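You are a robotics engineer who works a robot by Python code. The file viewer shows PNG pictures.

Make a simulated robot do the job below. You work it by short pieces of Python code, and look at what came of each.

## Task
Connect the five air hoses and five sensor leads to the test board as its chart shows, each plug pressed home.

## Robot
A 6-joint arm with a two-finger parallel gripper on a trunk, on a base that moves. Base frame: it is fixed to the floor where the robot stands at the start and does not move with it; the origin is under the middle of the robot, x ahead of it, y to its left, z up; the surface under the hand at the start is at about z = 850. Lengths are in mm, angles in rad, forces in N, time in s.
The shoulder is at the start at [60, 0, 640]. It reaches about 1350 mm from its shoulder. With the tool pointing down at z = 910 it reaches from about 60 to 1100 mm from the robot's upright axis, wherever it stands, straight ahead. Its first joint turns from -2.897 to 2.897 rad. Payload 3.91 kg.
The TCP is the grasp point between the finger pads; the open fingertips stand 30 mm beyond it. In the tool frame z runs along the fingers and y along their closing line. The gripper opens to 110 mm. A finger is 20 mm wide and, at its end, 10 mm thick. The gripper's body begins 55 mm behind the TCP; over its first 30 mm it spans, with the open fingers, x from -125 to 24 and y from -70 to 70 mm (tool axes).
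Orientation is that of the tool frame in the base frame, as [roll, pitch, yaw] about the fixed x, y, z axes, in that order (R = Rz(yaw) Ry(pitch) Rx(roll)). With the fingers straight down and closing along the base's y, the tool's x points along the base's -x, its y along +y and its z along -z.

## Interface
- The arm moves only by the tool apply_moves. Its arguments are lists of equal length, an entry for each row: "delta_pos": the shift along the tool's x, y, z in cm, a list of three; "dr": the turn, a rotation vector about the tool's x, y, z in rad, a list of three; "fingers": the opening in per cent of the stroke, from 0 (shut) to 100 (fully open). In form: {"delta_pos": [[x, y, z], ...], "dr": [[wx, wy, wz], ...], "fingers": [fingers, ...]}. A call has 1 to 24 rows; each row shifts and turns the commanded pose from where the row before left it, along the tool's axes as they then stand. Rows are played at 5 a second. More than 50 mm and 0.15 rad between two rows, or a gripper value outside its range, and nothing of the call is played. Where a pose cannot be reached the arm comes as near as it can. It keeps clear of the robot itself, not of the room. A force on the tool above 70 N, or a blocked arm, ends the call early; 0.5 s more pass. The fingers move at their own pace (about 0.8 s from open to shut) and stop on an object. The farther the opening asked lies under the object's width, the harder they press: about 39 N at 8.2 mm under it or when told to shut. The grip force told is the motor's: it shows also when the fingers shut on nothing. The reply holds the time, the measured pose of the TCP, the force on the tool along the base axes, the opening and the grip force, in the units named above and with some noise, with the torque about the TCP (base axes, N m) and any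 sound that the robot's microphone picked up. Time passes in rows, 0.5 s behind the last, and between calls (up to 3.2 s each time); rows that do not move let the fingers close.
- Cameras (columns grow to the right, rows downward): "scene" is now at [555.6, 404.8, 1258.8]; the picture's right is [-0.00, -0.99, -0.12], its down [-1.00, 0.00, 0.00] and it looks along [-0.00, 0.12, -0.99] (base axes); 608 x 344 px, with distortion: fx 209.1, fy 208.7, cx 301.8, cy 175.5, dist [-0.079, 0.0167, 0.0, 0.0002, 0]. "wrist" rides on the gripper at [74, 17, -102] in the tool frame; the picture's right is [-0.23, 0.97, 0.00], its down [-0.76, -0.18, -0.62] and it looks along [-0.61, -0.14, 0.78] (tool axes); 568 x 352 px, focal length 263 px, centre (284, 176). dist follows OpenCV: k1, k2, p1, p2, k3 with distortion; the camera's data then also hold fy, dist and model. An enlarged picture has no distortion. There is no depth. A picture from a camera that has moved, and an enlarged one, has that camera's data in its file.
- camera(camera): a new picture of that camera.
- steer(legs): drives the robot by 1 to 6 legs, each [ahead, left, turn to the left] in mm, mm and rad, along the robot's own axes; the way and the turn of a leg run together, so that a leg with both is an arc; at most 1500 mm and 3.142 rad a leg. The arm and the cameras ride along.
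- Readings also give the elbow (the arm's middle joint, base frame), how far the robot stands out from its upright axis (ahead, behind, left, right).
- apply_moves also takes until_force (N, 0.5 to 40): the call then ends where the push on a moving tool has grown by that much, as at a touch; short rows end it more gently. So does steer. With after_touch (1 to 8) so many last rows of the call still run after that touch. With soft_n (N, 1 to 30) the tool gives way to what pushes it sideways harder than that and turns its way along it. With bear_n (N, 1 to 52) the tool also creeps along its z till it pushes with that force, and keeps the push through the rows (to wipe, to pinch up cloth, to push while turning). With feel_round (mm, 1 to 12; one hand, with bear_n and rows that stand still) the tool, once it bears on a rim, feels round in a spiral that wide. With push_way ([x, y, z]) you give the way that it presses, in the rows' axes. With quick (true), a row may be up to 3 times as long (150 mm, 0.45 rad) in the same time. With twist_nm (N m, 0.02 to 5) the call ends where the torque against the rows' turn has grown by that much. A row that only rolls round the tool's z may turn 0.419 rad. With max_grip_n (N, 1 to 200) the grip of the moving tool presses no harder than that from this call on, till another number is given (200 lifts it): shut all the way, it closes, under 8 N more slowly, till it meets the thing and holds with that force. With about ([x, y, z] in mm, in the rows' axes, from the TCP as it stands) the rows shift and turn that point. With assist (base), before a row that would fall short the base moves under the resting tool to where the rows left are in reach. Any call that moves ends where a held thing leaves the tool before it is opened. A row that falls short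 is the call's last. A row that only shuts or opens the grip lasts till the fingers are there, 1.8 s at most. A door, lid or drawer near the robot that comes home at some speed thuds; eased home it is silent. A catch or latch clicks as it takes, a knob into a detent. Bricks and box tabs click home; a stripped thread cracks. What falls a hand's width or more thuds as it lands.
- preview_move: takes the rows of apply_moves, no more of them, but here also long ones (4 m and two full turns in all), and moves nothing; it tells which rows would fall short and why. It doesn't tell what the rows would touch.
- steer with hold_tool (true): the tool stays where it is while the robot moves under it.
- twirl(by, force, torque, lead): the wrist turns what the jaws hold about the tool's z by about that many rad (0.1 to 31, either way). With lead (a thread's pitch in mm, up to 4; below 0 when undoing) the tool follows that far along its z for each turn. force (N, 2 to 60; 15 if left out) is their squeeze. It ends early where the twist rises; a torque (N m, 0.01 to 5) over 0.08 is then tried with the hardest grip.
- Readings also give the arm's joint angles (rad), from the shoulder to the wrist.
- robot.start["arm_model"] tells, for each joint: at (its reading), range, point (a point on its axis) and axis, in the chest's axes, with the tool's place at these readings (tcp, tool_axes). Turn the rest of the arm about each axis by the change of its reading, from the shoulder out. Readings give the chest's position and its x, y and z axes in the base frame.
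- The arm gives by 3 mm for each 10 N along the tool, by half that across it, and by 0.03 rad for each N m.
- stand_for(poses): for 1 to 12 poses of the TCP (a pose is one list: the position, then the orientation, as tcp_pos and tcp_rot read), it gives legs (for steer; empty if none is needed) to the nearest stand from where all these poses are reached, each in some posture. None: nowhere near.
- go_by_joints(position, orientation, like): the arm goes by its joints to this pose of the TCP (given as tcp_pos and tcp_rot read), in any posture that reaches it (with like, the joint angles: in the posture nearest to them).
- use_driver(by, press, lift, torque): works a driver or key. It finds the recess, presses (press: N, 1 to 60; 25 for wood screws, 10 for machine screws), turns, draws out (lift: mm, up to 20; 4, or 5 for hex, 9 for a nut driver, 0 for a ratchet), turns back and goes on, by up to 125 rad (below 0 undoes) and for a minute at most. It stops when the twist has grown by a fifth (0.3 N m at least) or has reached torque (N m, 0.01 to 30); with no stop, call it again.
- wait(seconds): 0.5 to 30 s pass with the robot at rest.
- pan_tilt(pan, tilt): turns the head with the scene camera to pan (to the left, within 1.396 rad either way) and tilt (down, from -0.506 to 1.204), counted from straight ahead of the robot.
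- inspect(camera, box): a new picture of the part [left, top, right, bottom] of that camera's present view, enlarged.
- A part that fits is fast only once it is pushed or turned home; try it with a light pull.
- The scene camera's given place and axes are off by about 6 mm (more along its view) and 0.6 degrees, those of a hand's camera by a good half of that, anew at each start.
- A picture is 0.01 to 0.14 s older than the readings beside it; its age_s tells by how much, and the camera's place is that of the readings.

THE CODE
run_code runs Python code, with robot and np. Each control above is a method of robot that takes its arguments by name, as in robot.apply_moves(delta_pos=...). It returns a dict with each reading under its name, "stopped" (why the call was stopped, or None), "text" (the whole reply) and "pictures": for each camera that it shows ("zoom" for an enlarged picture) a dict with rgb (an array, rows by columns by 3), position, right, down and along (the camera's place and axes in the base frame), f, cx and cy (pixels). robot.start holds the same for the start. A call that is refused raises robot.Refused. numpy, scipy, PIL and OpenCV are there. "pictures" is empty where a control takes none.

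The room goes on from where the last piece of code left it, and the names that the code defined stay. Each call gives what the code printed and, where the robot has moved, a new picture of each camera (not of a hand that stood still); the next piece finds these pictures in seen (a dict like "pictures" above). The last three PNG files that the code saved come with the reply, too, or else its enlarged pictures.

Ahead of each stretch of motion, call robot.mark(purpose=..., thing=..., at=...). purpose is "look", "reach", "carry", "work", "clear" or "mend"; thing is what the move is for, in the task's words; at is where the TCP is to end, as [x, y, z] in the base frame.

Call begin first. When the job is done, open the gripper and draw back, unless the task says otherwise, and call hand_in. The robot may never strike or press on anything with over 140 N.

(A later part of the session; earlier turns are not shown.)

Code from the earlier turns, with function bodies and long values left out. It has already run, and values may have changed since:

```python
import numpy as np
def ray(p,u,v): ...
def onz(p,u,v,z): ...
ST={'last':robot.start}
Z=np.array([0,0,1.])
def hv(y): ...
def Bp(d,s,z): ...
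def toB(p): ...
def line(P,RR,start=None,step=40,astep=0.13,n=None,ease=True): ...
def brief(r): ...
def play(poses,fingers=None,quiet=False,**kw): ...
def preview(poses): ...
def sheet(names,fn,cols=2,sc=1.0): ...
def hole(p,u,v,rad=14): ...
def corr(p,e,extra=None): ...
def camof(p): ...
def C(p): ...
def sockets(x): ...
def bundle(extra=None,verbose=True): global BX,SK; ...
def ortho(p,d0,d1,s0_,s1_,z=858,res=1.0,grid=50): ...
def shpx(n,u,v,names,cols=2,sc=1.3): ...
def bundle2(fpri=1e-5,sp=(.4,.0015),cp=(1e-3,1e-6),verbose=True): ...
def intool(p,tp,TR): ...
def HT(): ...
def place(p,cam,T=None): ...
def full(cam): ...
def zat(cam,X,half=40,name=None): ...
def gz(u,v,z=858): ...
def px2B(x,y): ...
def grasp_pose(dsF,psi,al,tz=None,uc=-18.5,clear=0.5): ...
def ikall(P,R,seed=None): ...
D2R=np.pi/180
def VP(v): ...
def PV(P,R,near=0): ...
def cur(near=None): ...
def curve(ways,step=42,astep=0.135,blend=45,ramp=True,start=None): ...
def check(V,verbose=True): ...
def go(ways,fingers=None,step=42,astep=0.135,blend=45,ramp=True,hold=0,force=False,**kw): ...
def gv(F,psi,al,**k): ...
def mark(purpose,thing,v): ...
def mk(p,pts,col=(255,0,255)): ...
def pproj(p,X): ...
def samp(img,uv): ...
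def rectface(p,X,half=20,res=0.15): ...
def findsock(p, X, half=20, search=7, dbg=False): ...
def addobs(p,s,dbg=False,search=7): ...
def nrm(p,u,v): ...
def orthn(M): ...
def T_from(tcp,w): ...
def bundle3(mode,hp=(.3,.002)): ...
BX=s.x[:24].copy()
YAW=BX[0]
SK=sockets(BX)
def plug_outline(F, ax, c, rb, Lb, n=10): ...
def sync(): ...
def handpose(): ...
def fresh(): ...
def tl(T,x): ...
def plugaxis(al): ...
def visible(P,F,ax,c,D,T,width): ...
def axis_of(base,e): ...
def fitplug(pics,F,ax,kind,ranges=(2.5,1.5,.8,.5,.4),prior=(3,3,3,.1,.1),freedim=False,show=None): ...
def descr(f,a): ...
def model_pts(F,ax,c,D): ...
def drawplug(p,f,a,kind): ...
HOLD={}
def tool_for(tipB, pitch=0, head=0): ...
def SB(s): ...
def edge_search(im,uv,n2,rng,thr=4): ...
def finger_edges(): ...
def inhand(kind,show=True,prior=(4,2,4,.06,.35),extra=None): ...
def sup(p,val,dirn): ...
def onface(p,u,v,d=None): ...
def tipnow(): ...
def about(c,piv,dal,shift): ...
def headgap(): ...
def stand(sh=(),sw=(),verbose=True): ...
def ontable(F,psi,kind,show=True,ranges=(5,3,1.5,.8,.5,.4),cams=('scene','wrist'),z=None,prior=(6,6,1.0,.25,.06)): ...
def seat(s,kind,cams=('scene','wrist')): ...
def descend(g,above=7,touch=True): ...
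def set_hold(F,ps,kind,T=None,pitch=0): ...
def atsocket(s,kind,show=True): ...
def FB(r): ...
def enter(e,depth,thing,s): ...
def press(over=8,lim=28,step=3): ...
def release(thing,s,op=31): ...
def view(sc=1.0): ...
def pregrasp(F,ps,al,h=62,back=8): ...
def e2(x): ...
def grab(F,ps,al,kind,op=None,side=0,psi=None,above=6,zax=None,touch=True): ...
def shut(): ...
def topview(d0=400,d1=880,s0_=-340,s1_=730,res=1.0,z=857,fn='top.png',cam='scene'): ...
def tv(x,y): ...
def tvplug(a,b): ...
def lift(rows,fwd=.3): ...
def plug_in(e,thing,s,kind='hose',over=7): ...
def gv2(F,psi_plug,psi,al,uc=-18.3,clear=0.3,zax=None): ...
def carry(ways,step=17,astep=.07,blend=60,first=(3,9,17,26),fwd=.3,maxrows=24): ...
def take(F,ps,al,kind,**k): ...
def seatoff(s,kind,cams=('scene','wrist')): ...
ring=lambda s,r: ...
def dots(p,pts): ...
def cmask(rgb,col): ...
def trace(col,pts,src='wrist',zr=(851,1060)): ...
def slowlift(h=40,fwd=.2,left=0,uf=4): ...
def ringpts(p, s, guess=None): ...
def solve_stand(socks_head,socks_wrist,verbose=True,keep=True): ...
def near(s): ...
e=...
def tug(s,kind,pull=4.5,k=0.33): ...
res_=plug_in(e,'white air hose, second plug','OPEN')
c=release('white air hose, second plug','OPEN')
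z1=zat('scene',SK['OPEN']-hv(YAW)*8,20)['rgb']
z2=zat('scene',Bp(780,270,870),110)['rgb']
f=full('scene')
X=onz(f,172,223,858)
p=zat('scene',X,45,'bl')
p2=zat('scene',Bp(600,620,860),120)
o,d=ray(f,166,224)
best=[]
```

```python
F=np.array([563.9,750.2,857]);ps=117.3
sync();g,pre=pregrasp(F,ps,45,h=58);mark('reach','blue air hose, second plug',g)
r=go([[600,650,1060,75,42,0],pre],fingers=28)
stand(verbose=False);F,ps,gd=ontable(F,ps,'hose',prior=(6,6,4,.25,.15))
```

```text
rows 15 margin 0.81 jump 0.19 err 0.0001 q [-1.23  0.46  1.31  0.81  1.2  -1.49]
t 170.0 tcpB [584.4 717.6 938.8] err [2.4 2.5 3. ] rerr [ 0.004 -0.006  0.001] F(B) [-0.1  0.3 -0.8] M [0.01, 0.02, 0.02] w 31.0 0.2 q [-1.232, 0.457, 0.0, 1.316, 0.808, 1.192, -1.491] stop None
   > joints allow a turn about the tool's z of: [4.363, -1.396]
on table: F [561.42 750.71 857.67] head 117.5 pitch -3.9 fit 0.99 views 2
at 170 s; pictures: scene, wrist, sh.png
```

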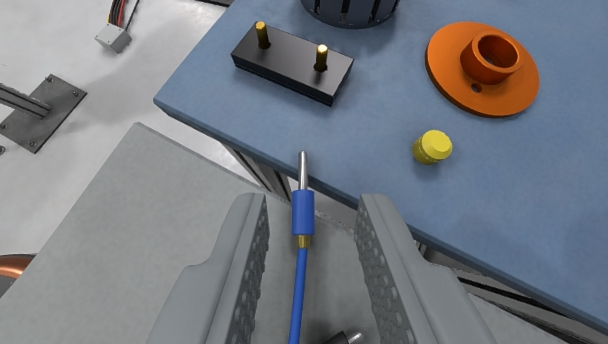

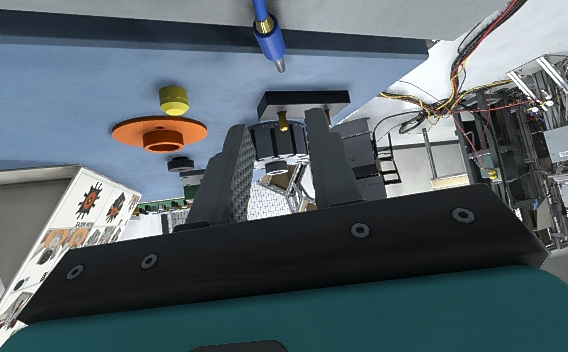

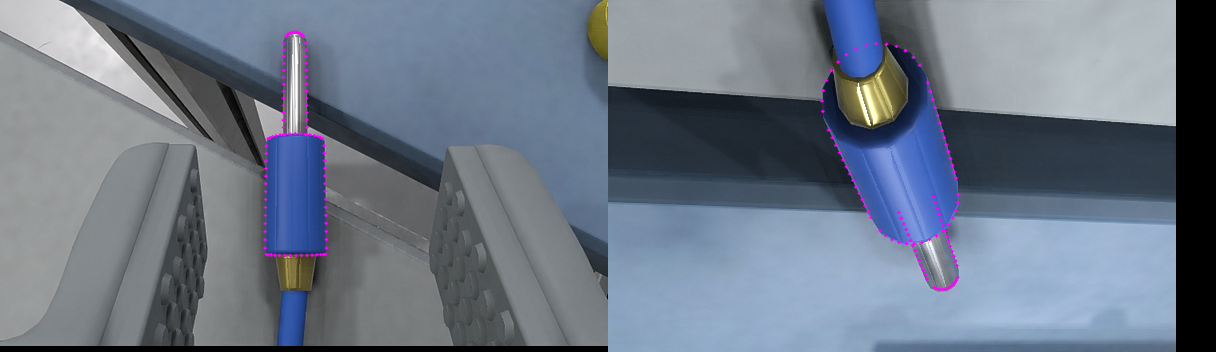

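```python
take(F,ps,45,'hose')
v=tool_for(SB('SHUT')+[-14,0,0]);mark('carry','blue air hose, second plug to SHUT',v+[44,0,0,0,0,0])
def turnlift(sg,move=(0,0),zs=(2.5,7,13,20,29,40,52),ys=(3,9,15,21,27,32,37)):
    c=cur();return [c+np.r_[np.array(move)*k/zs[-1],k,sg*y,0,0] for k,y in zip(zs,ys)]
V=turnlift(-1,move=(18,-12));assert check(V);r=play([VP(x) for x in V]);ST['psi']=V[-1][3]
if not r['stopped']: stand(verbose=False);_=inhand('hose')
```

```text
rows 4 margin 0.83 jump 0.02 err 0.0001 q [-1.24  0.48  1.38  0.83  1.13 -1.56]
t 172.8 tcpB [576.8 721.7 878.4] err [ 0.8 -1.1  4.1] rerr [-0.     0.003  0.002] F(B) [-0.  -0.1 -0.4] M [-0.06, -0.05, 0.02] w 31.0 0.0 q [-1.243, 0.478, 0.0, 1.391, 0.829, 1.126, -1.559] stop stopped in row 5: the force on the tool changed by as much as was asked; the commanded pose now lies on the row's line, as far along as the tool got
   > joints allow a turn about the tool's z of: [4.538, -1.396]
   > stopped in row 5: the force on the tool changed by as much as was asked; the commanded pose now lies on the row's line, as far along as the tool got
down at [575.8 722.9 878.6 117.6  44.8   0.1] aim [576.  722.8 877.8 117.5  45.    0. ]
t 173.4 tcpB [576.6 722.3 878.4] err [-0.2  0.6  0. ] rerr [ 0.    -0.     0.001] F(B) [-0.4 -0.8  1.1] M [0.01, -0.02, -0.01] w 13.7 39.0 q [-1.243, 0.478, 0.0, 1.389, 0.829, 1.127, -1.557] stop None
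   > mean force: [-0.16, -0.31, 0.7]
   > joints allow a turn about the tool's z of: [4.538, -1.396]
held: F [561.79 750.7  858.59] head 117.3 pitch 0.1 fit 0.97 tool [-8.16 -0.09 36.41] slant 44.7 side -0.3 tip [548.01 777.35 858.65]
rows 7 margin 0.92 jump 0.12 err 0.0 q [-1.29  0.35  1.5   0.62  0.69 -0.92]
t 175.6 tcpB [596.9 711.1 930.4] err [ 2.5  0.3 -0.3] rerr [-0.003 -0.003  0.003] F(B) [-0.1  1.9 -0.3] M [0.01, -0.03, -0.01] w 13.7 39.1 q [-1.286, 0.346, 0.0, 1.497, 0.623, 0.693, -0.913] stop None
   > joints allow a turn about the tool's z of: [3.84, -2.094]
held: F [600.72 742.16 909.21] head 80.2 pitch -0.1 fit 0.92 tool [-8.13 -0.05 36.44] slant 44.9 side -0.4 tip [605.84 771.72 909.18]
at 176 s; pictures: scene, wrist, sh.png
```

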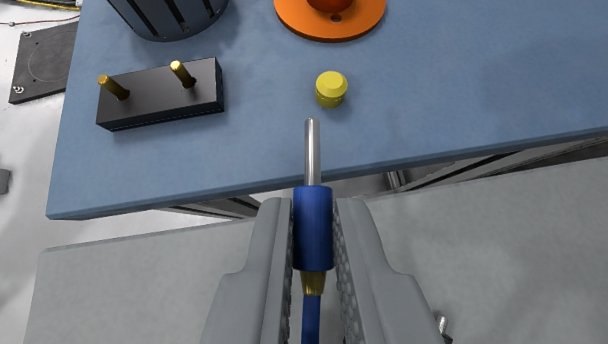

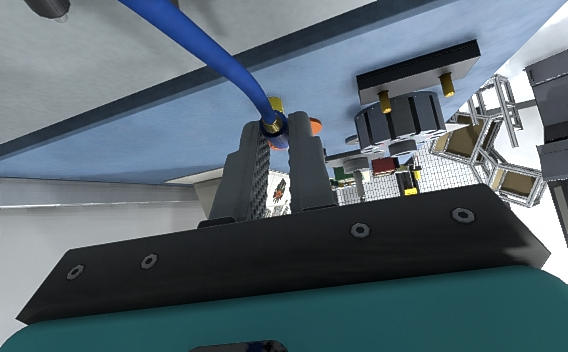

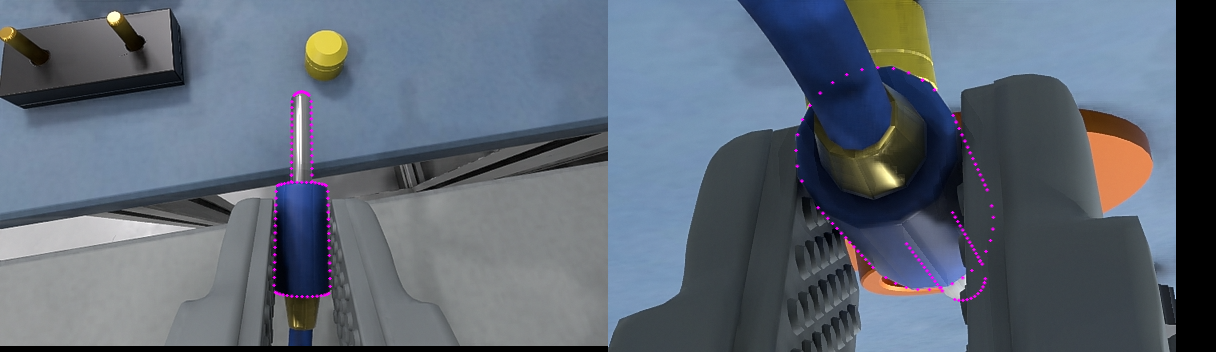

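```python
sync();v=tool_for(SB('SHUT')+[-13,0,0])
r=go([[625,630,1015,40,45,0],[690,530,1062,6,45,0],v],step=18,astep=.08,blend=60)
if not r['stopped']: e=atsocket('SHUT','hose')
```

```text
rows 23 margin 1.02 jump 0.15 err 0.0001 q [-1.17  0.37  1.24 -0.6   0.98  0.94]
t 180.6 tcpB [ 793.8  522.5 1052.3] err [-2.7 -0.9  1. ] rerr [-0.004 -0.006 -0.001] F(B) [ 0.2  0.4 -0.2] M [-0.01, 0.02, 0.01] w 13.7 38.8 q [-1.178, 0.363, 0.0, 1.253, -0.616, 0.976, 0.946] stop None
   > joints allow a turn about the tool's z of: [1.92, -3.84]
stand: dT [ 1.17  0.1  -0.05] sd [0.07 0.12 0.1 ] head [-2.95 -1.04  0.36] edges 30 [('sSHUT', 72, 0.17), ('sOPEN', 50, 0.17), ('sOUT', 72, 0.15), ('sV1', 39, 0.1), ('sV2', 35, 0.14), ('sV3', 41, 0.1), ('wOPEN', 54, 0.18), ('wOUT', 72, 0.18), ('wBACK', 72, 0.21), ('wV1', 40, 0.15), ('wV2', 22, 0.09), ('wV3', 52, 0.08)]
held: F [ 826.75  523.15 1031.76] head 0.7 pitch 0.3 fit 0.97 tool [-7.99  0.16 36.42] slant 45.0 side 0.2 tip [ 856.75  523.52 1031.89]
to go [14.19  0.08 -0.67] head gap [  45.2 1130.8]
at 181 s; pictures: scene, wrist, sh.png
```

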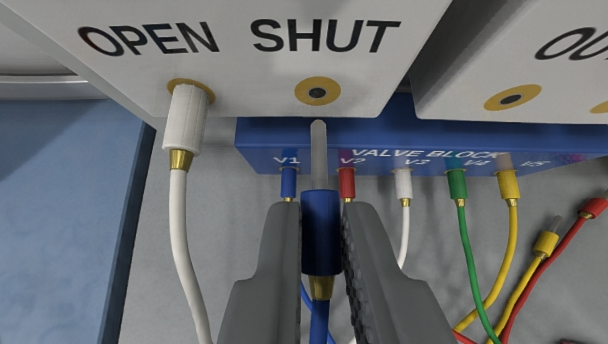

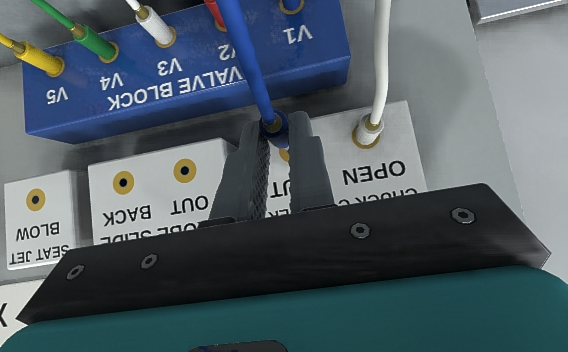

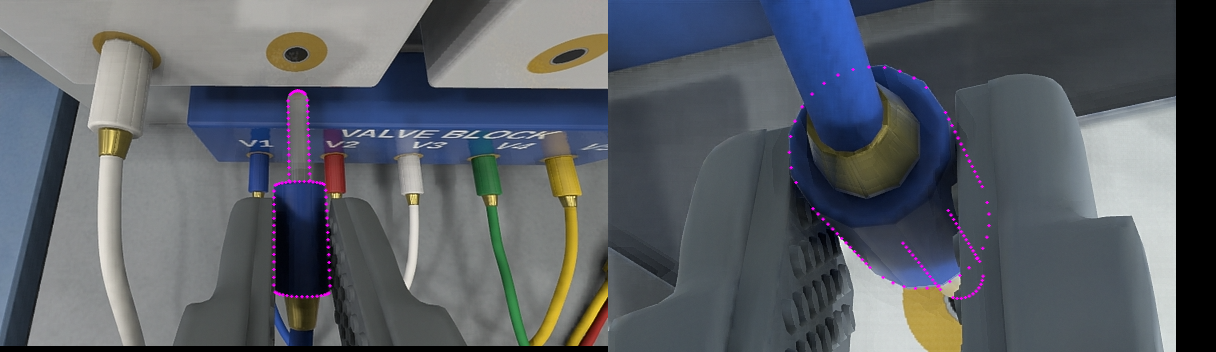

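```python
res_=plug_in(e,'blue air hose, second plug','SHUT')
if res_ and res_[0]<0.9:
    c=release('blue air hose, second plug','SHUT')
    mark('reach','red air hose, second plug',[835,160,877])
    r=go([c+[-34,0,38,0,0,0],[735,290,1085,-30,46,0]],fingers=28)
    stand(['V3','V4','V5','X1'],['V4','V5','X1','X2','BLOW'],verbose=False);_=topview(520,920,0,560,res=.5)
    sheet([ST['seatim'],zat('scene',Bp(810,190,858),75)['rgb']],'sh.png',2)
else: view()
```

```text
t 182.7 tcpB [ 818.6  523.4 1050.7] err [-0.9  0.7 -0.3] rerr [-0.001  0.004  0.   ] F(B) [-1.3  1.3 -1.8] M [-0.04, 0.14, 0.1] w 13.7 38.8 q [-1.155, 0.398, 0.0, 1.201, -0.592, 0.977, 0.908] stop None
   > joints allow a turn about the tool's z of: [2.094, -3.84]
t 184.8 tcpB [ 839.3  522.9 1051.4] err [-7.1  0.1  0.4] rerr [0.001 0.016 0.003] F(B) [-24.9  -2.2  -5.7] M [-0.25, 0.53, -0.08] w 13.7 39.1 q [-1.138, 0.435, 0.0, 1.14, -0.562, 0.998, 0.869] stop None
   > joints allow a turn about the tool's z of: [2.094, -3.84]
   > heard: snap
t 185.7 tcpB [ 838.1  522.9 1052. ] err [1.4 0.5 1.8] rerr [-0.009 -0.002 -0.   ] F(B) [2.  5.8 0.7] M [0.17, -0.02, 0.18] w 13.7 39.2 q [-1.141, 0.422, 0.0, 1.164, -0.579, 0.97, 0.885] stop None
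   > mean force: [-2.28, 5.32, 1.7]
   > joints allow a turn about the tool's z of: [2.094, -3.84]
held: F [ 871.17  523.48 1031.35] head 0.6 pitch 0.3 fit 0.97 tool [-7.94  0.03 36.32] slant 45.1 side -0.3 tip [ 901.17  523.81 1031.51]
pull [2.  5.8 0.7] gap to face -0.23 refs 3
rows 9 margin 0.8 jump 0.08 err 0.0 q [-1.04  0.13  1.51 -0.77  1.21  1.31]
t 189.3 tcpB [ 735.9  291.2 1088.6] err [0.9 1.2 3.6] rerr [0.002 0.007 0.   ] F(B) [ 0.6  0.7 -0.2] M [0.02, 0.0, 0.0] w 30.5 0.1 q [-1.047, 0.133, 0.0, 1.499, -0.764, 1.223, 1.307] stop None
   > joints allow a turn about the tool's z of: [1.571, -4.189]
at 189 s; pictures: scene, wrist, top.png, sh.png
```

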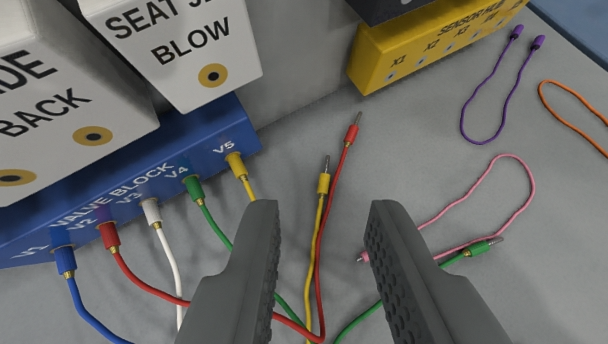

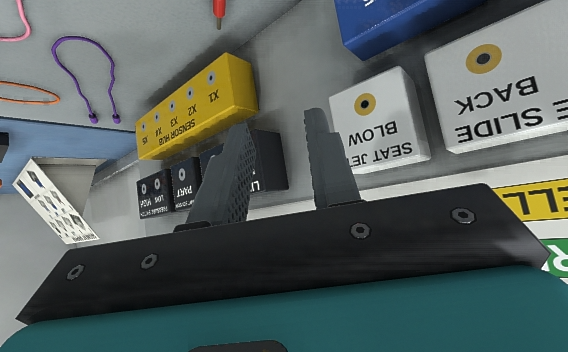

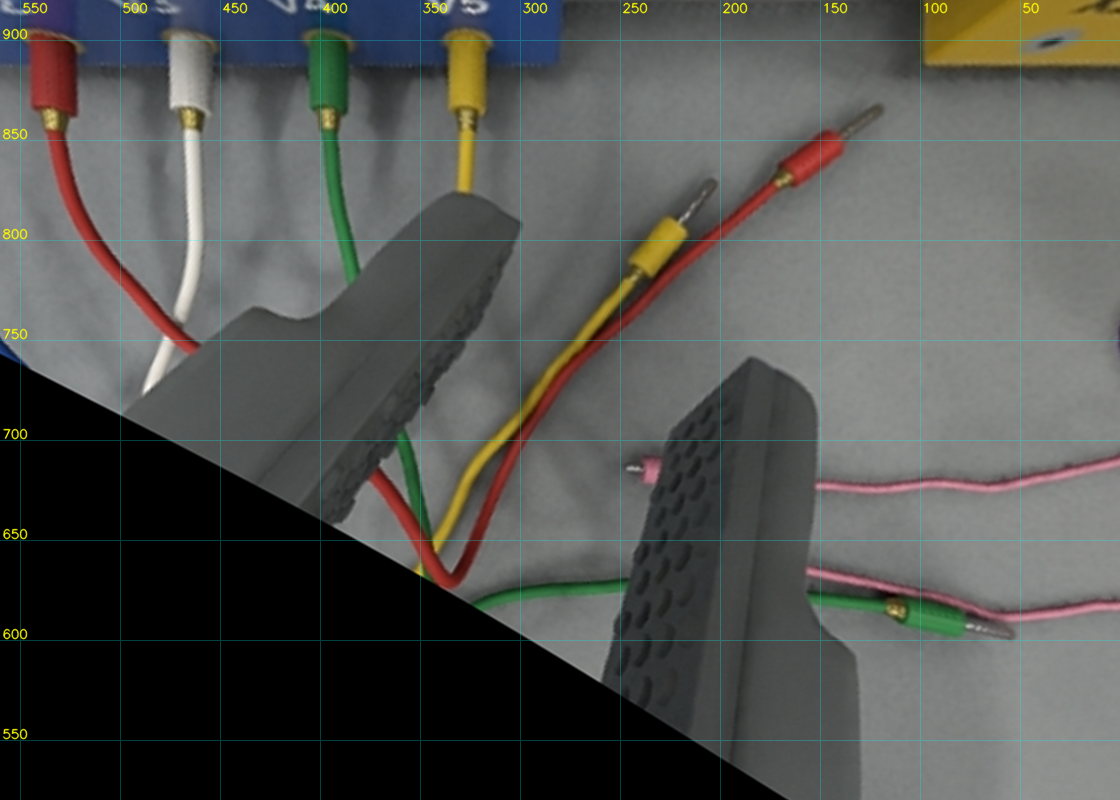

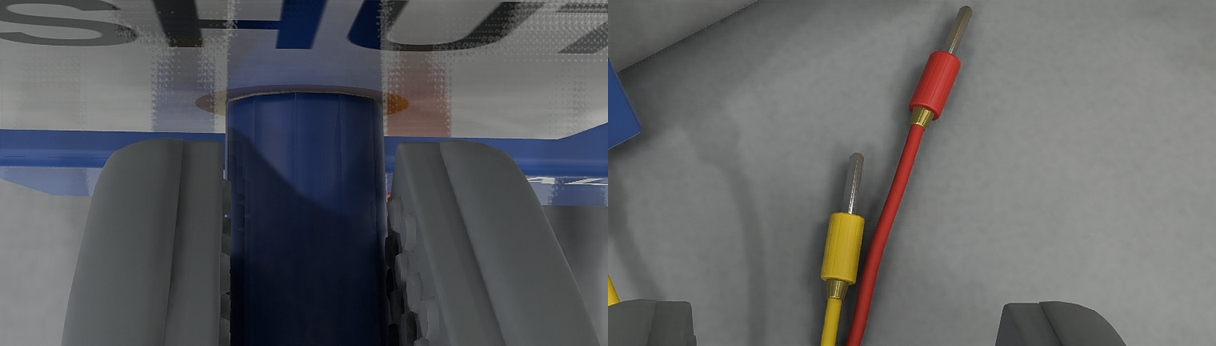

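```python
F,ps=tvplug((838,139),(791,174));print(F,ps)
sync();g,pre=pregrasp(F,ps,48,h=58);mark('reach','red air hose, second plug',g)
r=go([[790,215,985,-48,48,0],pre],fingers=28,step=36)
stand(['X1','X2'],['X1','X2','X3'],verbose=False);F,ps,gd=ontable(F,ps,'hose')
```

```text
[850.5 141. ] -53.32565033042684
rows 8 margin 0.77 jump 0.07 err 0.0 q [-0.87  0.29  1.58 -0.89  1.22  1.67]
t 191.4 tcpB [824.7 173.4 932.9] err [-1.8  0.2 -2.2] rerr [ 0.002 -0.002  0.001] F(B) [-0.4  0.5  0.7] M [-0.05, 0.02, 0.01] w 30.5 0.0 q [-0.874, 0.286, 0.0, 1.592, -0.89, 1.223, 1.684] stop None
   > joints allow a turn about the tool's z of: [1.222, -4.538]
on table: F [847.55 144.44 858.56] head -53.9 pitch -0.3 fit 0.96 views 2
at 191 s; pictures: scene, wrist, sh.png
```

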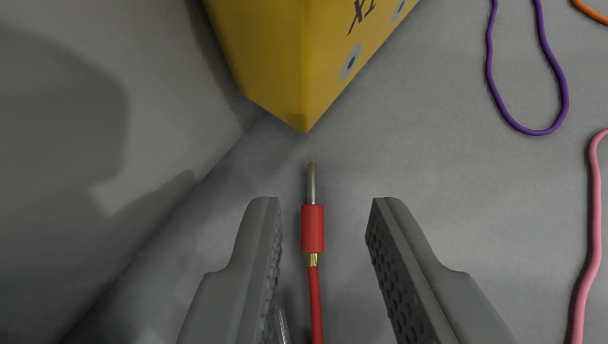

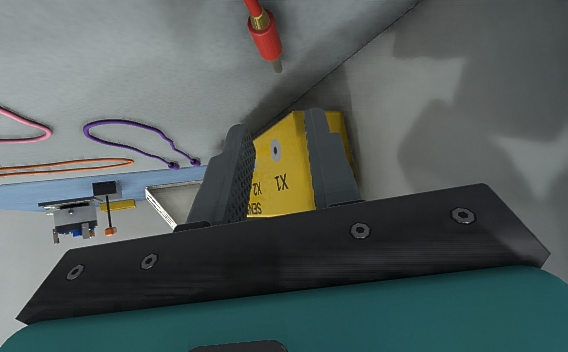

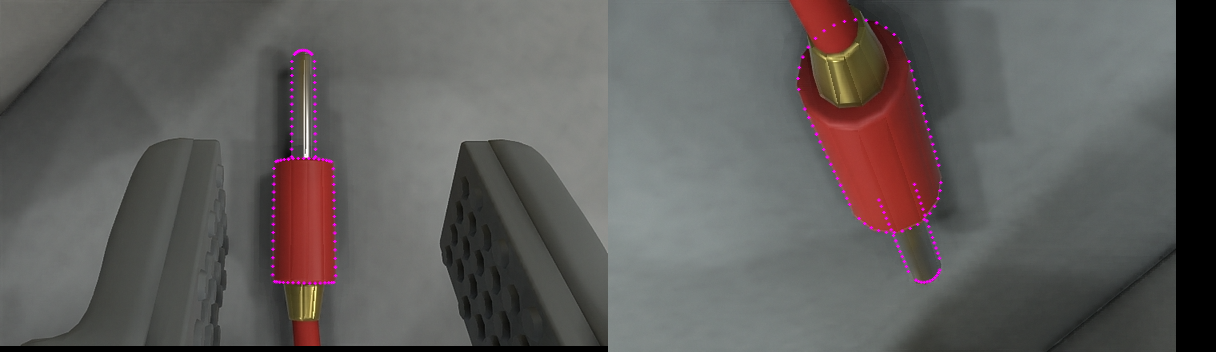

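```python
take(F,ps,48,'hose')
v=tool_for(SB('BACK')+[-13,0,0]);mark('carry','red air hose, second plug to BACK',v+[43,0,0,0,0,0])
def carry2(V0,ways,step=18,astep=.08,blend=60):
    V=np.array(list(V0)+list(curve(ways,step,astep,blend,True,start=V0[-1])))
    if len(V)>24:
        for k in np.arange(1.05,1.36,.05):
            V2=np.array(list(V0)+list(curve(ways,step*k,min(.135,astep*k),blend,True,start=V0[-1])))
            if len(V2)<=24: V=V2;break
    if not check(V): raise RuntimeError('path check failed')
    r=play([VP(x) for x in V]);ST['psi']=V[-1][3];return r
r=carry2(turnlift(+1,move=(-14,18)),[[775,225,1000,-3,48,0],[758,340,1060,6,48,0],v])
if not r['stopped']: e=atsocket('BACK','hose')
```

```text
rows 4 margin 0.8 jump 0.03 err 0.0001 q [-0.87  0.32  1.64 -0.91  1.17  1.75]
t 194.2 tcpB [829.1 170.9 876.8] err [0.6 0.5 3.2] rerr [-0.001 -0.003  0.001] F(B) [0.5 0.3 0.1] M [0.03, -0.03, 0.03] w 30.5 0.2 q [-0.869, 0.319, 0.0, 1.651, -0.922, 1.166, 1.766] stop stopped in row 6: the force on the tool changed by as much as was asked; the commanded pose now lies on the row's line, as far along as the tool got
   > joints allow a turn about the tool's z of: [1.222, -4.712]
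   > stopped in row 6: the force on the tool changed by as much as was asked; the commanded pose now lies on the row's line, as far along as the tool got
down at [829.8 170.5 878.3 -53.8  48.2   0.1] aim [828.6 170.4 877.1 -53.9  48.    0. ]
t 194.8 tcpB [829.6 170.6 877.2] err [ 0.4 -0.3  0.4] rerr [0. 0. 0.] F(B) [-0.5 -0.2  0.4] M [0.02, -0.04, 0.0] w 13.6 38.5 q [-0.869, 0.319, 0.0, 1.651, -0.92, 1.168, 1.763] stop None
   > mean force: [-0.29, -0.3, 0.03]
   > joints allow a turn about the tool's z of: [1.222, -4.712]
held: F [848.44 146.   859.59] head -53.0 pitch 0.7 fit 0.91 tool [-6.06  0.43 35.41] slant 47.5 side 0.8 tip [866.48 122.04 859.96]
rows 24 margin 0.79 jump 0.11 err 0.0 q [-1.03  0.21  1.48 -0.62  0.82  0.9 ]
t 200.2 tcpB [ 798.4  380.3 1050.8] err [0.7 1.9 0.1] rerr [ 0.001 -0.003  0.003] F(B) [-0.9 -0.1 -0.5] M [0.03, -0.02, 0.0] w 13.6 39.4 q [-1.035, 0.204, 0.0, 1.487, -0.623, 0.82, 0.902] stop None
   > joints allow a turn about the tool's z of: [2.094, -3.84]
stand: dT [ 0.29 -0.57  0.9 ] sd [0.08 0.12 0.1 ] head [-3.   -1.07  0.39] edges 31 [('sBACK', 72, 0.15), ('sOUT', 72, 0.16), ('sBLOW', 72, 0.13), ('sSHUT', 30, 0.05), ('sV4', 25, 0.11), ('sV3', 47, 0.08), ('sV5', 48, 0.1), ('wOUT', 72, 0.15), ('wBLOW', 72, 0.17), ('wSHUT', 51, 0.16), ('wV5', 26, 0.07)]
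held: F [ 829.29  379.21 1031.4 ] head -0.4 pitch 0.2 fit 0.97 tool [-6.03  0.39 35.34] slant 47.5 side 0.4 tip [ 859.29  378.99 1031.51]
to go [11.65 -0.58 -0.29] head gap [  44.7 1131.1]
at 200 s; pictures: scene, wrist, sh.png
```

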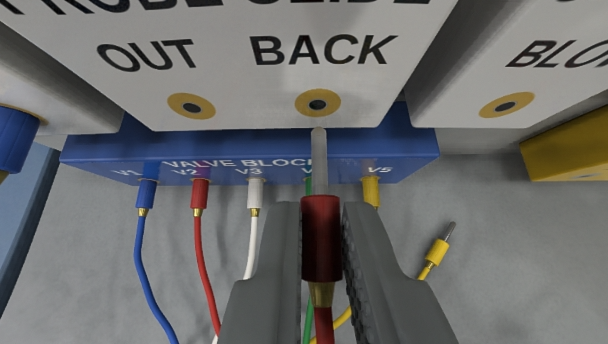

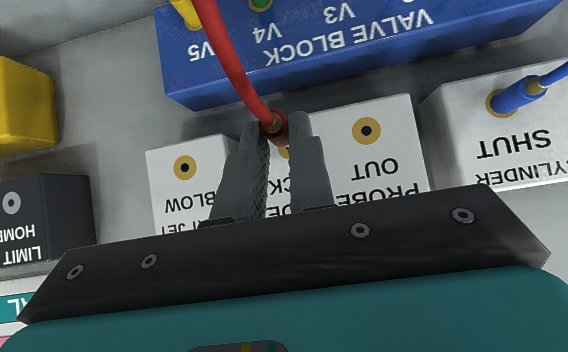

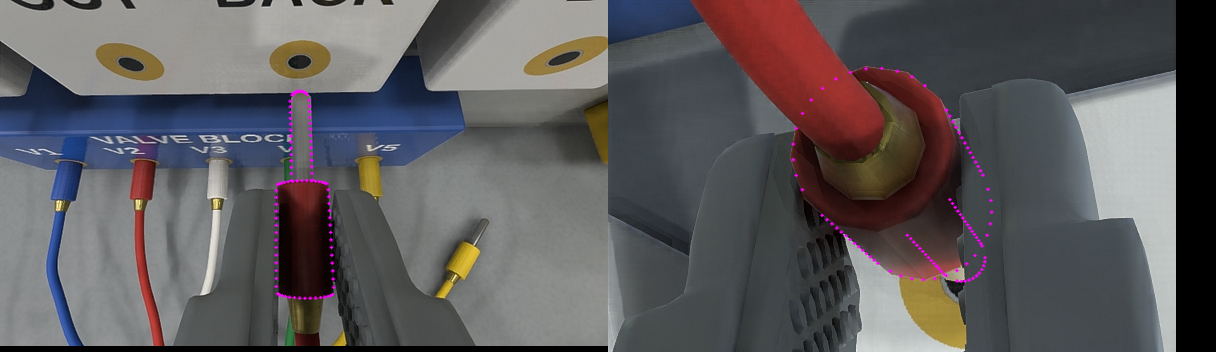

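```python
res_=plug_in(e,'red air hose, second plug','BACK')
if res_ and res_[0]<0.9:
    c=release('red air hose, second plug','BACK')
    mark('reach','yellow air hose, second plug',[785,240,880])
    r=go([c+[-34,0,38,0,0,0],[715,255,1100,-20,38,0]],fingers=28)
    stand(['V3','V4','V5','X1'],['V4','V5','X1','X2','BLOW'],verbose=False);_=topview(500,920,0,600,res=.55)
    sheet([ST['seatim']],'sh.png',1,.6)
else: view()
```

```text
t 202.1 tcpB [ 818.2  380.  1049.9] err [-2.5  1.3 -0.5] rerr [-0.008 -0.006 -0.002] F(B) [-2.2  3.4  2.2] M [0.14, -0.11, 0.17] w 13.6 39.3 q [-1.018, 0.23, 0.0, 1.454, -0.606, 0.808, 0.874] stop None
   > joints allow a turn about the tool's z of: [2.094, -3.84]
t 204.3 tcpB [ 839.6  379.7 1051. ] err [-8.2  1.1  0.6] rerr [-0.004  0.011 -0.002] F(B) [-19.9   0.1  -2.5] M [-0.16, 0.25, 0.11] w 13.6 38.9 q [-1.0, 0.269, 0.0, 1.398, -0.574, 0.827, 0.834] stop None
   > joints allow a turn about the tool's z of: [2.094, -3.84]
   > heard: snap
t 205.2 tcpB [ 840.4  379.8 1049.7] err [ 0.7  1.1 -0.4] rerr [-0.009 -0.006 -0.002] F(B) [1.9 3.7 2.8] M [0.15, -0.12, 0.2] w 13.6 38.9 q [-1.004, 0.26, 0.0, 1.414, -0.593, 0.806, 0.852] stop None
   > mean force: [-0.1, 4.14, 2.95]
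   > joints allow a turn about the tool's z of: [2.094, -3.84]
t 205.7 tcpB [ 840.2  379.7 1049.4] err [ 1.1  1.  -0.7] rerr [-0.013 -0.013 -0.003] F(B) [8.9 5.5 4.8] M [0.29, -0.33, 0.25] w 13.6 38.8 q [-1.004, 0.258, 0.0, 1.419, -0.6, 0.798, 0.857] stop None
   > joints allow a turn about the tool's z of: [2.094, -3.84]
held: F [ 871.2   378.6  1031.05] head -0.1 pitch 0.9 fit 0.94 tool [-6.    0.17 35.49] slant 47.4 side 0.3 tip [ 901.2   378.53 1031.53]
pull [8.9 5.5 4.8] gap to face -0.26 refs 3
rows 7 margin 0.86 jump 0.07 err 0.0 q [-0.97  0.06  1.53 -0.55  1.15  1.02]
t 208.5 tcpB [ 711.9  255.3 1097.7] err [-3.1  0.3 -2.3] rerr [-0.001  0.004 -0.   ] F(B) [-0.4  0.3 -0.2] M [-0.03, 0.01, 0.01] w 30.8 0.0 q [-0.976, 0.052, 0.0, 1.545, -0.552, 1.15, 1.021] stop None
   > joints allow a turn about the tool's z of: [1.92, -4.014]
at 209 s; pictures: scene, wrist, top.png, sh.png
```

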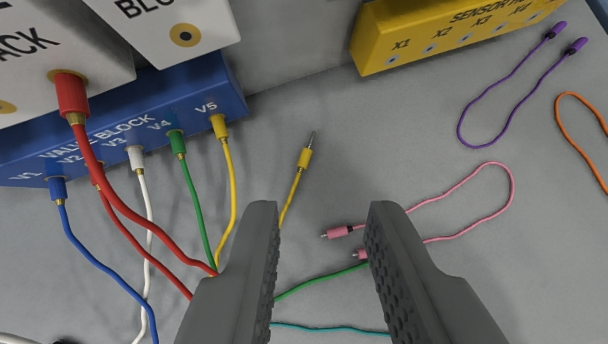

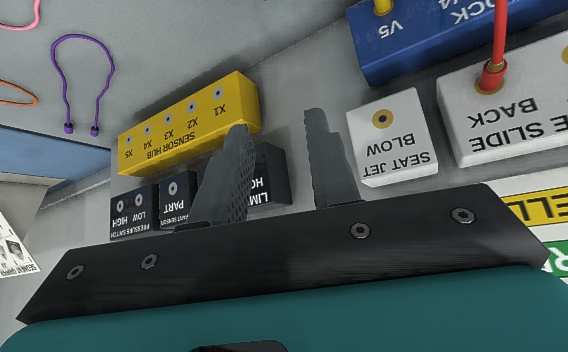

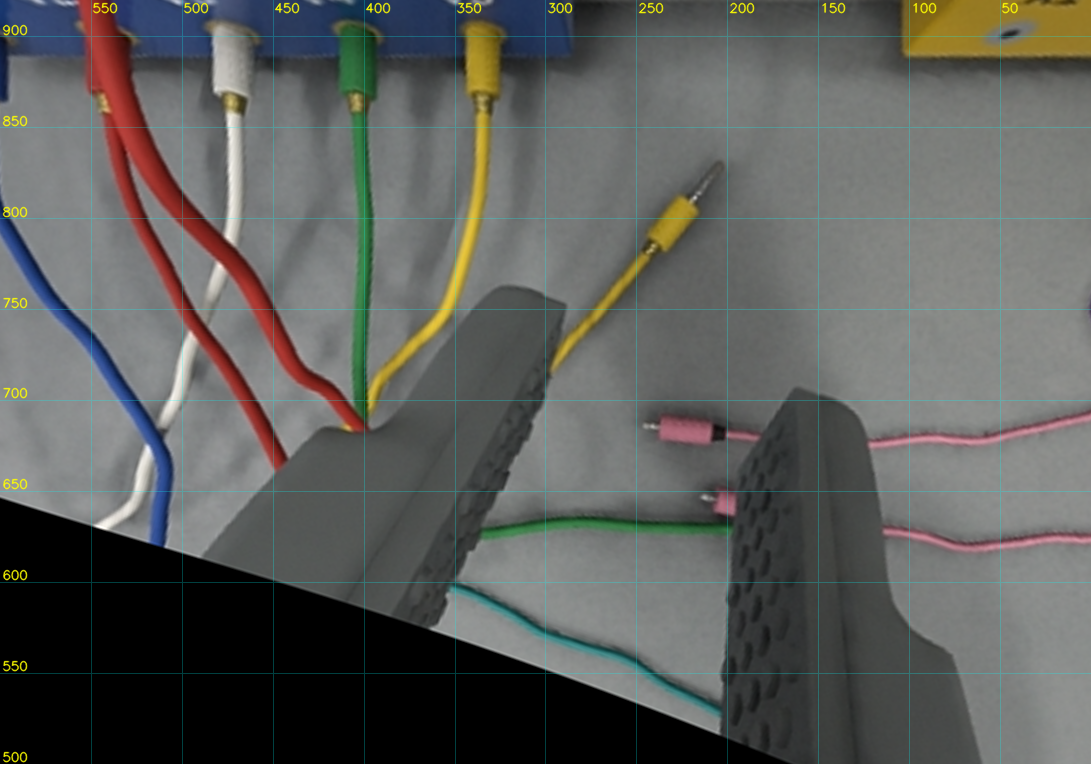

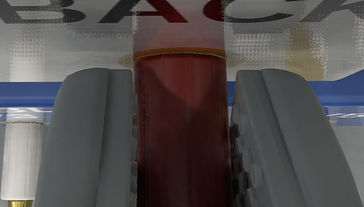

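```python
def tug(s,kind,pull=5,k=0.33):
    f=toB(ST['last']['ft_force']);c=cur();b=(max(0,-f[0])+pull)*k
    sh=np.array([-b,np.clip(f[1]*.15,-1,1),np.clip(f[2]*.15,-1,1),0,0,0])
    r=play([VP(c+sh*t) for t in (.55,1,1,1)]);f=toB(r['ft_force'])
    if f[0]<1: r=play([VP(cur()+[-(3.5-f[0])*.16,0,0,0,0,0])]*2)
    nb=[t for t in near(s) if t!=s];stand(nb[:3],nb,verbose=False);inhand(kind,show=False);gap=BX[1]-toB(tl(HT(),HOLD['F']))[0];print('pull',toB(r['ft_force']).round(1),'gap to face',round(gap,2),'refs',ST['nobs'])
    ST['seatim']=zat('scene',SK[s]-hv(YAW)*6,16)['rgb'];return gap,toB(r['ft_force'])
F,ps=tvplug((686,204),(657,242));print(F,ps)
sync();g,pre=pregrasp(F,ps,42,h=58);mark('reach','yellow air hose, second plug',g)
r=go([pre],fingers=28,step=36)
stand(['V5','X1'],['X1','X2','X3'],verbose=False);F,ps,gd=ontable(F,ps,'hose');assert gd>.8
take(F,ps,42,'hose')
v=tool_for(SB('OUT')+[-13,0,0]);mark('carry','yellow air hose, second plug to OUT',v+[43,0,0,0,0,0])
V0=turnlift(+1,move=(-10,8));assert check(V0);r=play([VP(x) for x in V0]);ST['psi']=V0[-1][3]
if not r['stopped']: stand(verbose=False);_=inhand('hose')
```

```text
[807.8 222.7] -37.3493490446406
rows 7 margin 0.88 jump 0.08 err 0.0 q [-0.96  0.22  1.66 -0.77  1.08  1.49]
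t 210.7 tcpB [776.3 244.8 937.2] err [-0.7 -1.4  0.7] rerr [0.001 0.006 0.003] F(B) [ 0.2  0.1 -0.2] M [0.01, 0.02, -0.01] w 30.8 0.1 q [-0.955, 0.208, 0.0, 1.662, -0.768, 1.086, 1.487] stop None
   > joints allow a turn about the tool's z of: [1.396, -4.363]
on table: F [806.1  221.84 859.21] head -39.6 pitch -0.2 fit 1.0 views 2
rows 4 margin 0.85 jump 0.03 err 0.0001 q [-0.95  0.25  1.71 -0.81  1.04  1.58]
t 213.6 tcpB [784.6 242.  879.8] err [2.2 0.5 4.8] rerr [-0.002 -0.002 -0.002] F(B) [-0.1  0.  -0.1] M [0.03, 0.01, -0.02] w 30.8 0.1 q [-0.949, 0.251, 0.0, 1.716, -0.815, 1.038, 1.59] stop stopped in row 6: the force on the tool changed by as much as was asked; the commanded pose now lies on the row's line, as far along as the tool got
   > joints allow a turn about the tool's z of: [1.396, -4.538]
   > stopped in row 6: the force on the tool changed by as much as was asked; the commanded pose now lies on the row's line, as far along as the tool got
down at [785.  241.3 879.5 -39.5  42.2  -0.1] aim [782.4 241.5 878.5 -39.6  42.    0. ]
t 214.2 tcpB [784.4 242.2 880.1] err [-0.2  0.2  0.3] rerr [ 0.004  0.002 -0.   ] F(B) [ 0.2 -0.2 -0.5] M [-0.01, -0.03, 0.03] w 13.4 38.6 q [-0.949, 0.251, 0.0, 1.714, -0.813, 1.04, 1.588] stop None
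   > mean force: [-0.23, -0.5, 0.01]
   > joints allow a turn about the tool's z of: [1.396, -4.538]
held: F [805.14 224.96 859.66] head -39.7 pitch -0.3 fit 0.66 tool [-5.99  0.27 32.62] slant 42.4 side -0.2 tip [828.22 205.8  859.49]
rows 7 margin 0.77 jump 0.14 err 0.0 q [-0.88  0.12  1.8  -0.57  0.64  0.85]
t 216.2 tcpB [774.4 250.6 930.6] err [-0.3  1.  -1.2] rerr [ 0.004  0.002 -0.002] F(B) [ 0.5  0.2 -0.5] M [-0.01, 0.01, -0.03] w 13.4 38.9 q [-0.885, 0.113, 0.0, 1.794, -0.572, 0.644, 0.857] stop None
   > joints allow a turn about the tool's z of: [2.094, -3.84]
held: F [803.16 249.42 909.93] head -3.0 pitch 0.4 fit 0.92 tool [-7.03 -0.14 34.4 ] slant 41.7 side -0.4 tip [833.12 247.85 910.14]
at 216 s; pictures: scene, wrist, sh.png
```

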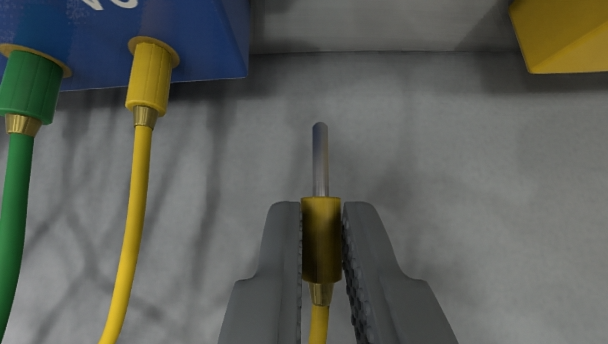

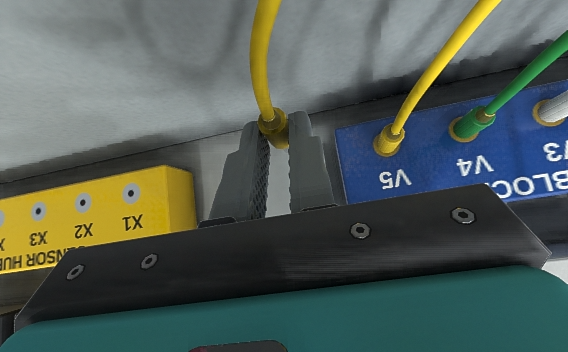

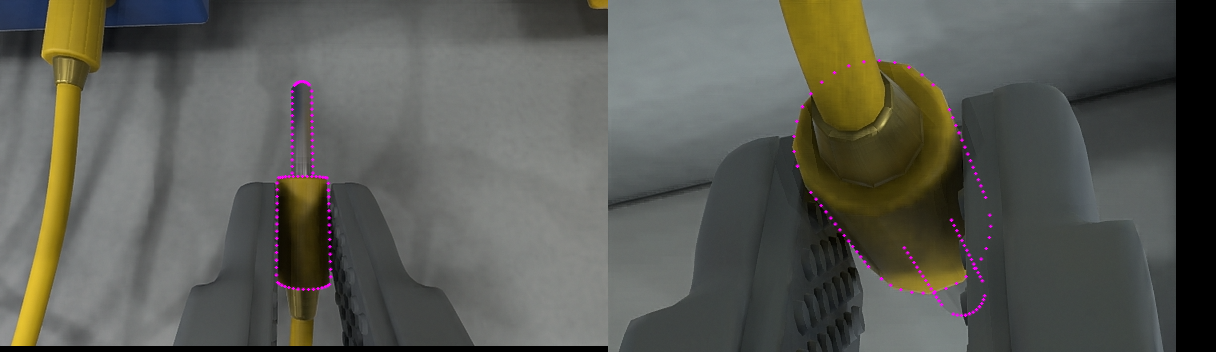

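```python
sync();v=tool_for(SB('OUT')+[-13,0,0])
r=go([[755,285,1075,6,42,0],[755,428,1082,4,42,0],v],step=18,astep=.08,blend=55)
if not r['stopped']: e=atsocket('OUT','hose')
```

```text
rows 20 margin 0.78 jump 0.04 err 0.0001 q [-1.08  0.29  1.35 -0.51  0.95  0.82]
t 221.0 tcpB [ 797.2  434.9 1052.2] err [-2.6  0.5 -0. ] rerr [-0.002 -0.005  0.001] F(B) [-0.6 -0.6 -0.1] M [0.0, -0.01, 0.0] w 13.4 39.3 q [-1.08, 0.276, 0.0, 1.36, -0.515, 0.944, 0.826] stop None
   > joints allow a turn about the tool's z of: [2.094, -3.84]
stand: dT [0.88 0.31 1.13] sd [0.07 0.12 0.09] head [-3.23 -1.15  0.26] edges 30 [('sOUT', 72, 0.17), ('sBACK', 53, 0.13), ('sSHUT', 51, 0.17), ('sV3', 23, 0.18), ('sV2', 48, 0.18), ('wBACK', 23, 0.16), ('wSHUT', 51, 0.12), ('wBLOW', 72, 0.19), ('wOPEN', 51, 0.11), ('wV3', 52, 0.06), ('wV2', 36, 0.08)]
held: F [ 826.44  433.52 1031.99] head -0.1 pitch -0.1 fit 0.87 tool [-6.9  -0.22 34.44] slant 42.1 side -0.8 tip [ 856.44  433.46 1031.92]
to go [14.5   1.01 -0.7 ] head gap [  37.6 1130.2]
at 221 s; pictures: scene, wrist, sh.png
```

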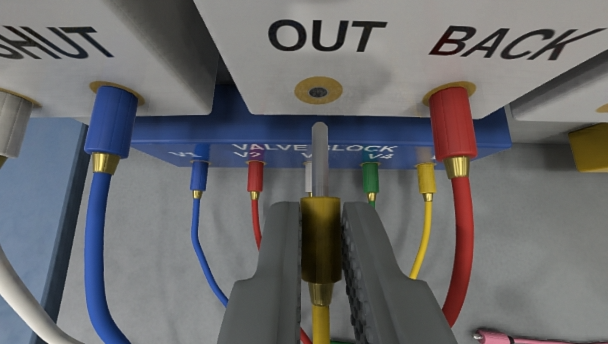

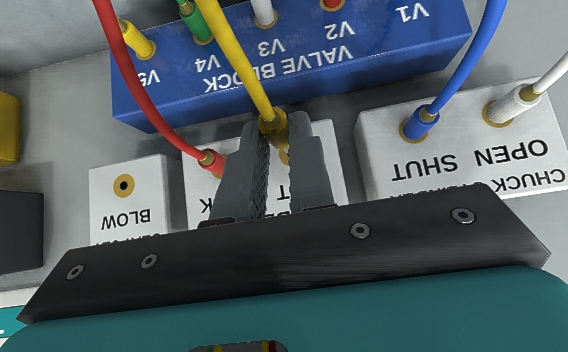

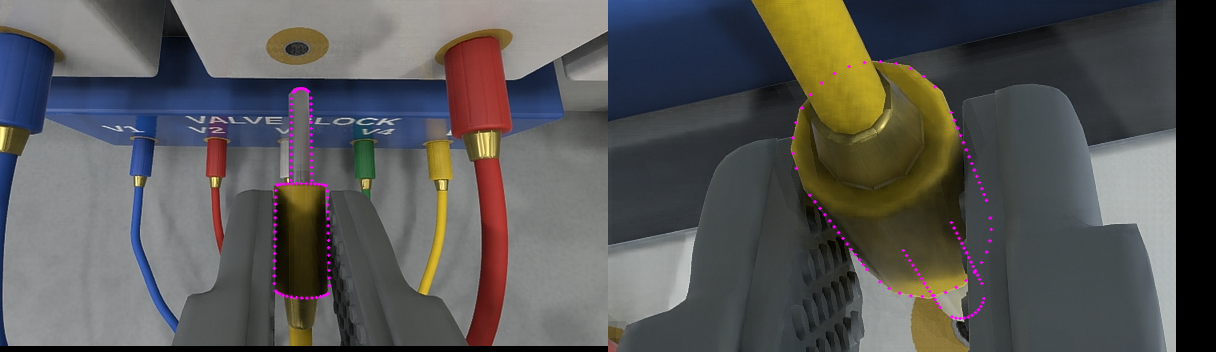

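```python
res_=plug_in(e,'yellow air hose, second plug','OUT')
if res_ and res_[0]<0.9:
    c=release('yellow air hose, second plug','OUT')
    mark('reach','green air hose, second plug',[615,112,878])
    r=go([c+[-34,0,40,0,0,0],[690,250,1110,-45,44,0],[625,140,1020,-90,45,0]],fingers=28)
    stand(['X1','X2'],['X1','X2','X3'],verbose=False);_=topview(420,820,-150,350,res=.5)
    sheet([ST['seatim']],'sh.png',1,.6)
else: view()
```

```text
t 223.1 tcpB [ 822.4  435.2 1051.4] err [-0.4  0.8 -0.9] rerr [0.006 0.003 0.003] F(B) [-2.8 -3.4 -1.2] M [-0.08, 0.02, -0.11] w 13.4 39.1 q [-1.063, 0.314, 0.0, 1.306, -0.501, 0.953, 0.801] stop None
   > joints allow a turn about the tool's z of: [2.094, -3.665]
t 225.2 tcpB [ 841.5  435.4 1053.6] err [-8.3  1.   1.3] rerr [0.01  0.015 0.003] F(B) [-26.1  -8.9  -4.7] M [-0.37, 0.36, -0.22] w 13.4 39.0 q [-1.045, 0.353, 0.0, 1.25, -0.476, 0.976, 0.768] stop None
   > joints allow a turn about the tool's z of: [2.094, -3.665]
   > heard: snap
t 226.0 tcpB [ 841.9  436.  1051.5] err [ 2.4  2.6 -0.1] rerr [ 0.003 -0.008  0.002] F(B) [ 5.5 -0.5  3.9] M [0.09, -0.21, -0.08] w 13.4 39.1 q [-1.051, 0.339, 0.0, 1.274, -0.497, 0.944, 0.785] stop None
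   > mean force: [2.86, -0.03, 4.26]
   > joints allow a turn about the tool's z of: [2.094, -3.665]
held: F [ 871.69  434.4  1030.95] head -0.3 pitch 0.6 fit 0.89 tool [-7.21 -0.26 34.62] slant 41.7 side -0.6 tip [ 901.69  434.25 1031.26]
pull [ 5.5 -0.5  3.9] gap to face -0.75 refs 4
rows 15 margin 0.24 jump 0.13 err 0.0 q [-0.93  0.09  1.67 -0.69  1.77  2.07]
t 230.5 tcpB [ 623.8  144.2 1020.1] err [-1.2  4.2  0.1] rerr [0.002 0.003 0.003] F(B) [ 0.   0.  -0.3] M [0.0, 0.02, -0.03] w 30.7 0.0 q [-0.935, 0.091, 0.0, 1.67, -0.682, 1.773, 2.075] stop None
   > joints allow a turn about the tool's z of: [0.698, -4.887]
at 231 s; pictures: scene, wrist, top.png, sh.png
```

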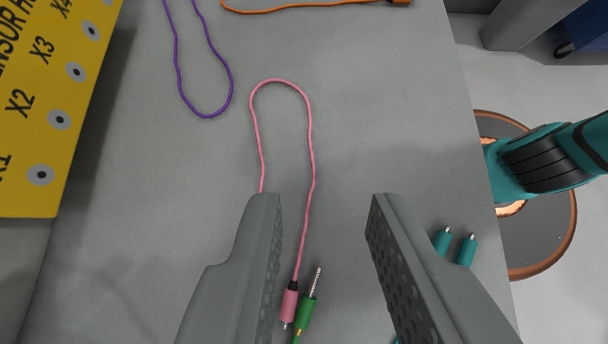

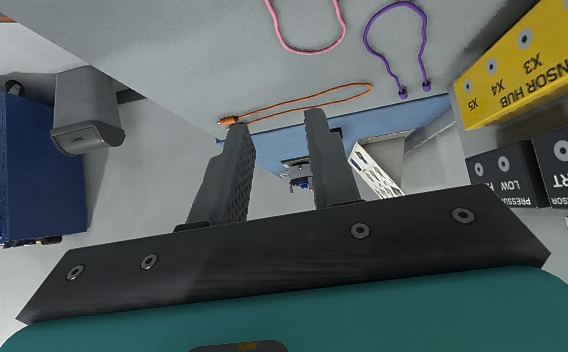

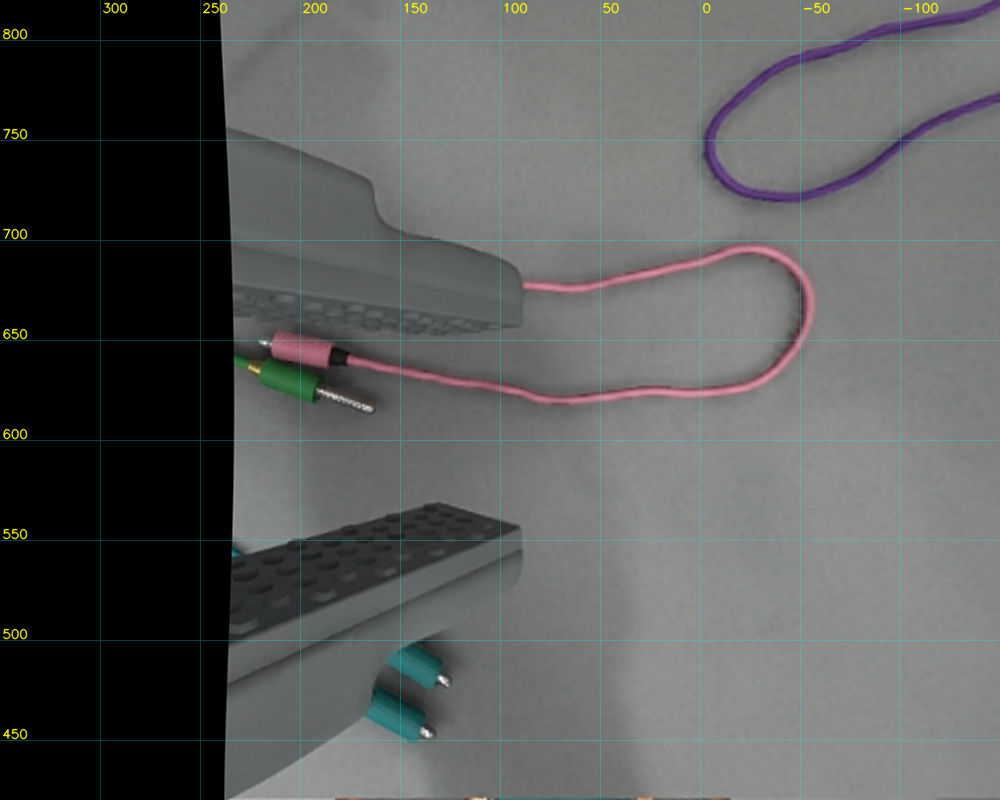

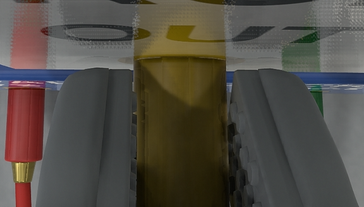

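```python
F,ps=tvplug((318,388),(261,371));Fp,psp=tvplug((273,344),(331,355));print(F,ps,Fp,psp)
sync();g,pre=pregrasp(F,ps,36,h=50,back=-12);pre[:2]+=-6*e2(ps+90)
r=go([pre],fingers=28,step=34)
stand(['X1'],['X1','X2','X3'],verbose=False);F,ps,gd=ontable(F,ps,'hose',show=False);ims=ST['ims']
Fp,psp,gd=ontable(Fp,psp,'sens',show=False);sheet(ims+ST['ims'],'sh.png',2)
def rel(X,F,ps): return np.array([(X[:2]-F[:2])@e2(ps),(X[:2]-F[:2])@e2(ps+90)]).round(1)
print('pink front',rel(Fp,F,ps),'pink rear',rel(Fp[:2]-28*e2(psp),F,ps),'lead',rel(Fp[:2]-50*e2(psp),F,ps))
```

```text
[626. 191.] -106.606980578617 [648.  213.5] 79.26110289909457
rows 5 margin 0.23 jump 0.09 err 0.0 q [-0.96  0.2   1.67 -0.42  1.74  2.41]
t 232.0 tcpB [626.7 210.2 928.4] err [ 1.5  0.8 -1.2] rerr [ 0.004 -0.001 -0.005] F(B) [-0.6 -0.6 -0.8] M [0.0, -0.03, -0.01] w 30.7 0.1 q [-0.956, 0.194, 0.0, 1.672, -0.421, 1.745, 2.409] stop None
   > joints allow a turn about the tool's z of: [0.524, -5.411]
on table: F [623.04 191.34 856.85] head -109.9 pitch -1.6 fit 0.9 views 2
on table: F [646.1  212.41 857.56] head 78.1 pitch 3.9 fit 0.69 views 2
pink front [-27.7  14.5] pink rear [ 0.  18.4] lead [21.8 21.5]
at 232 s; pictures: scene, wrist, sh.png
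```

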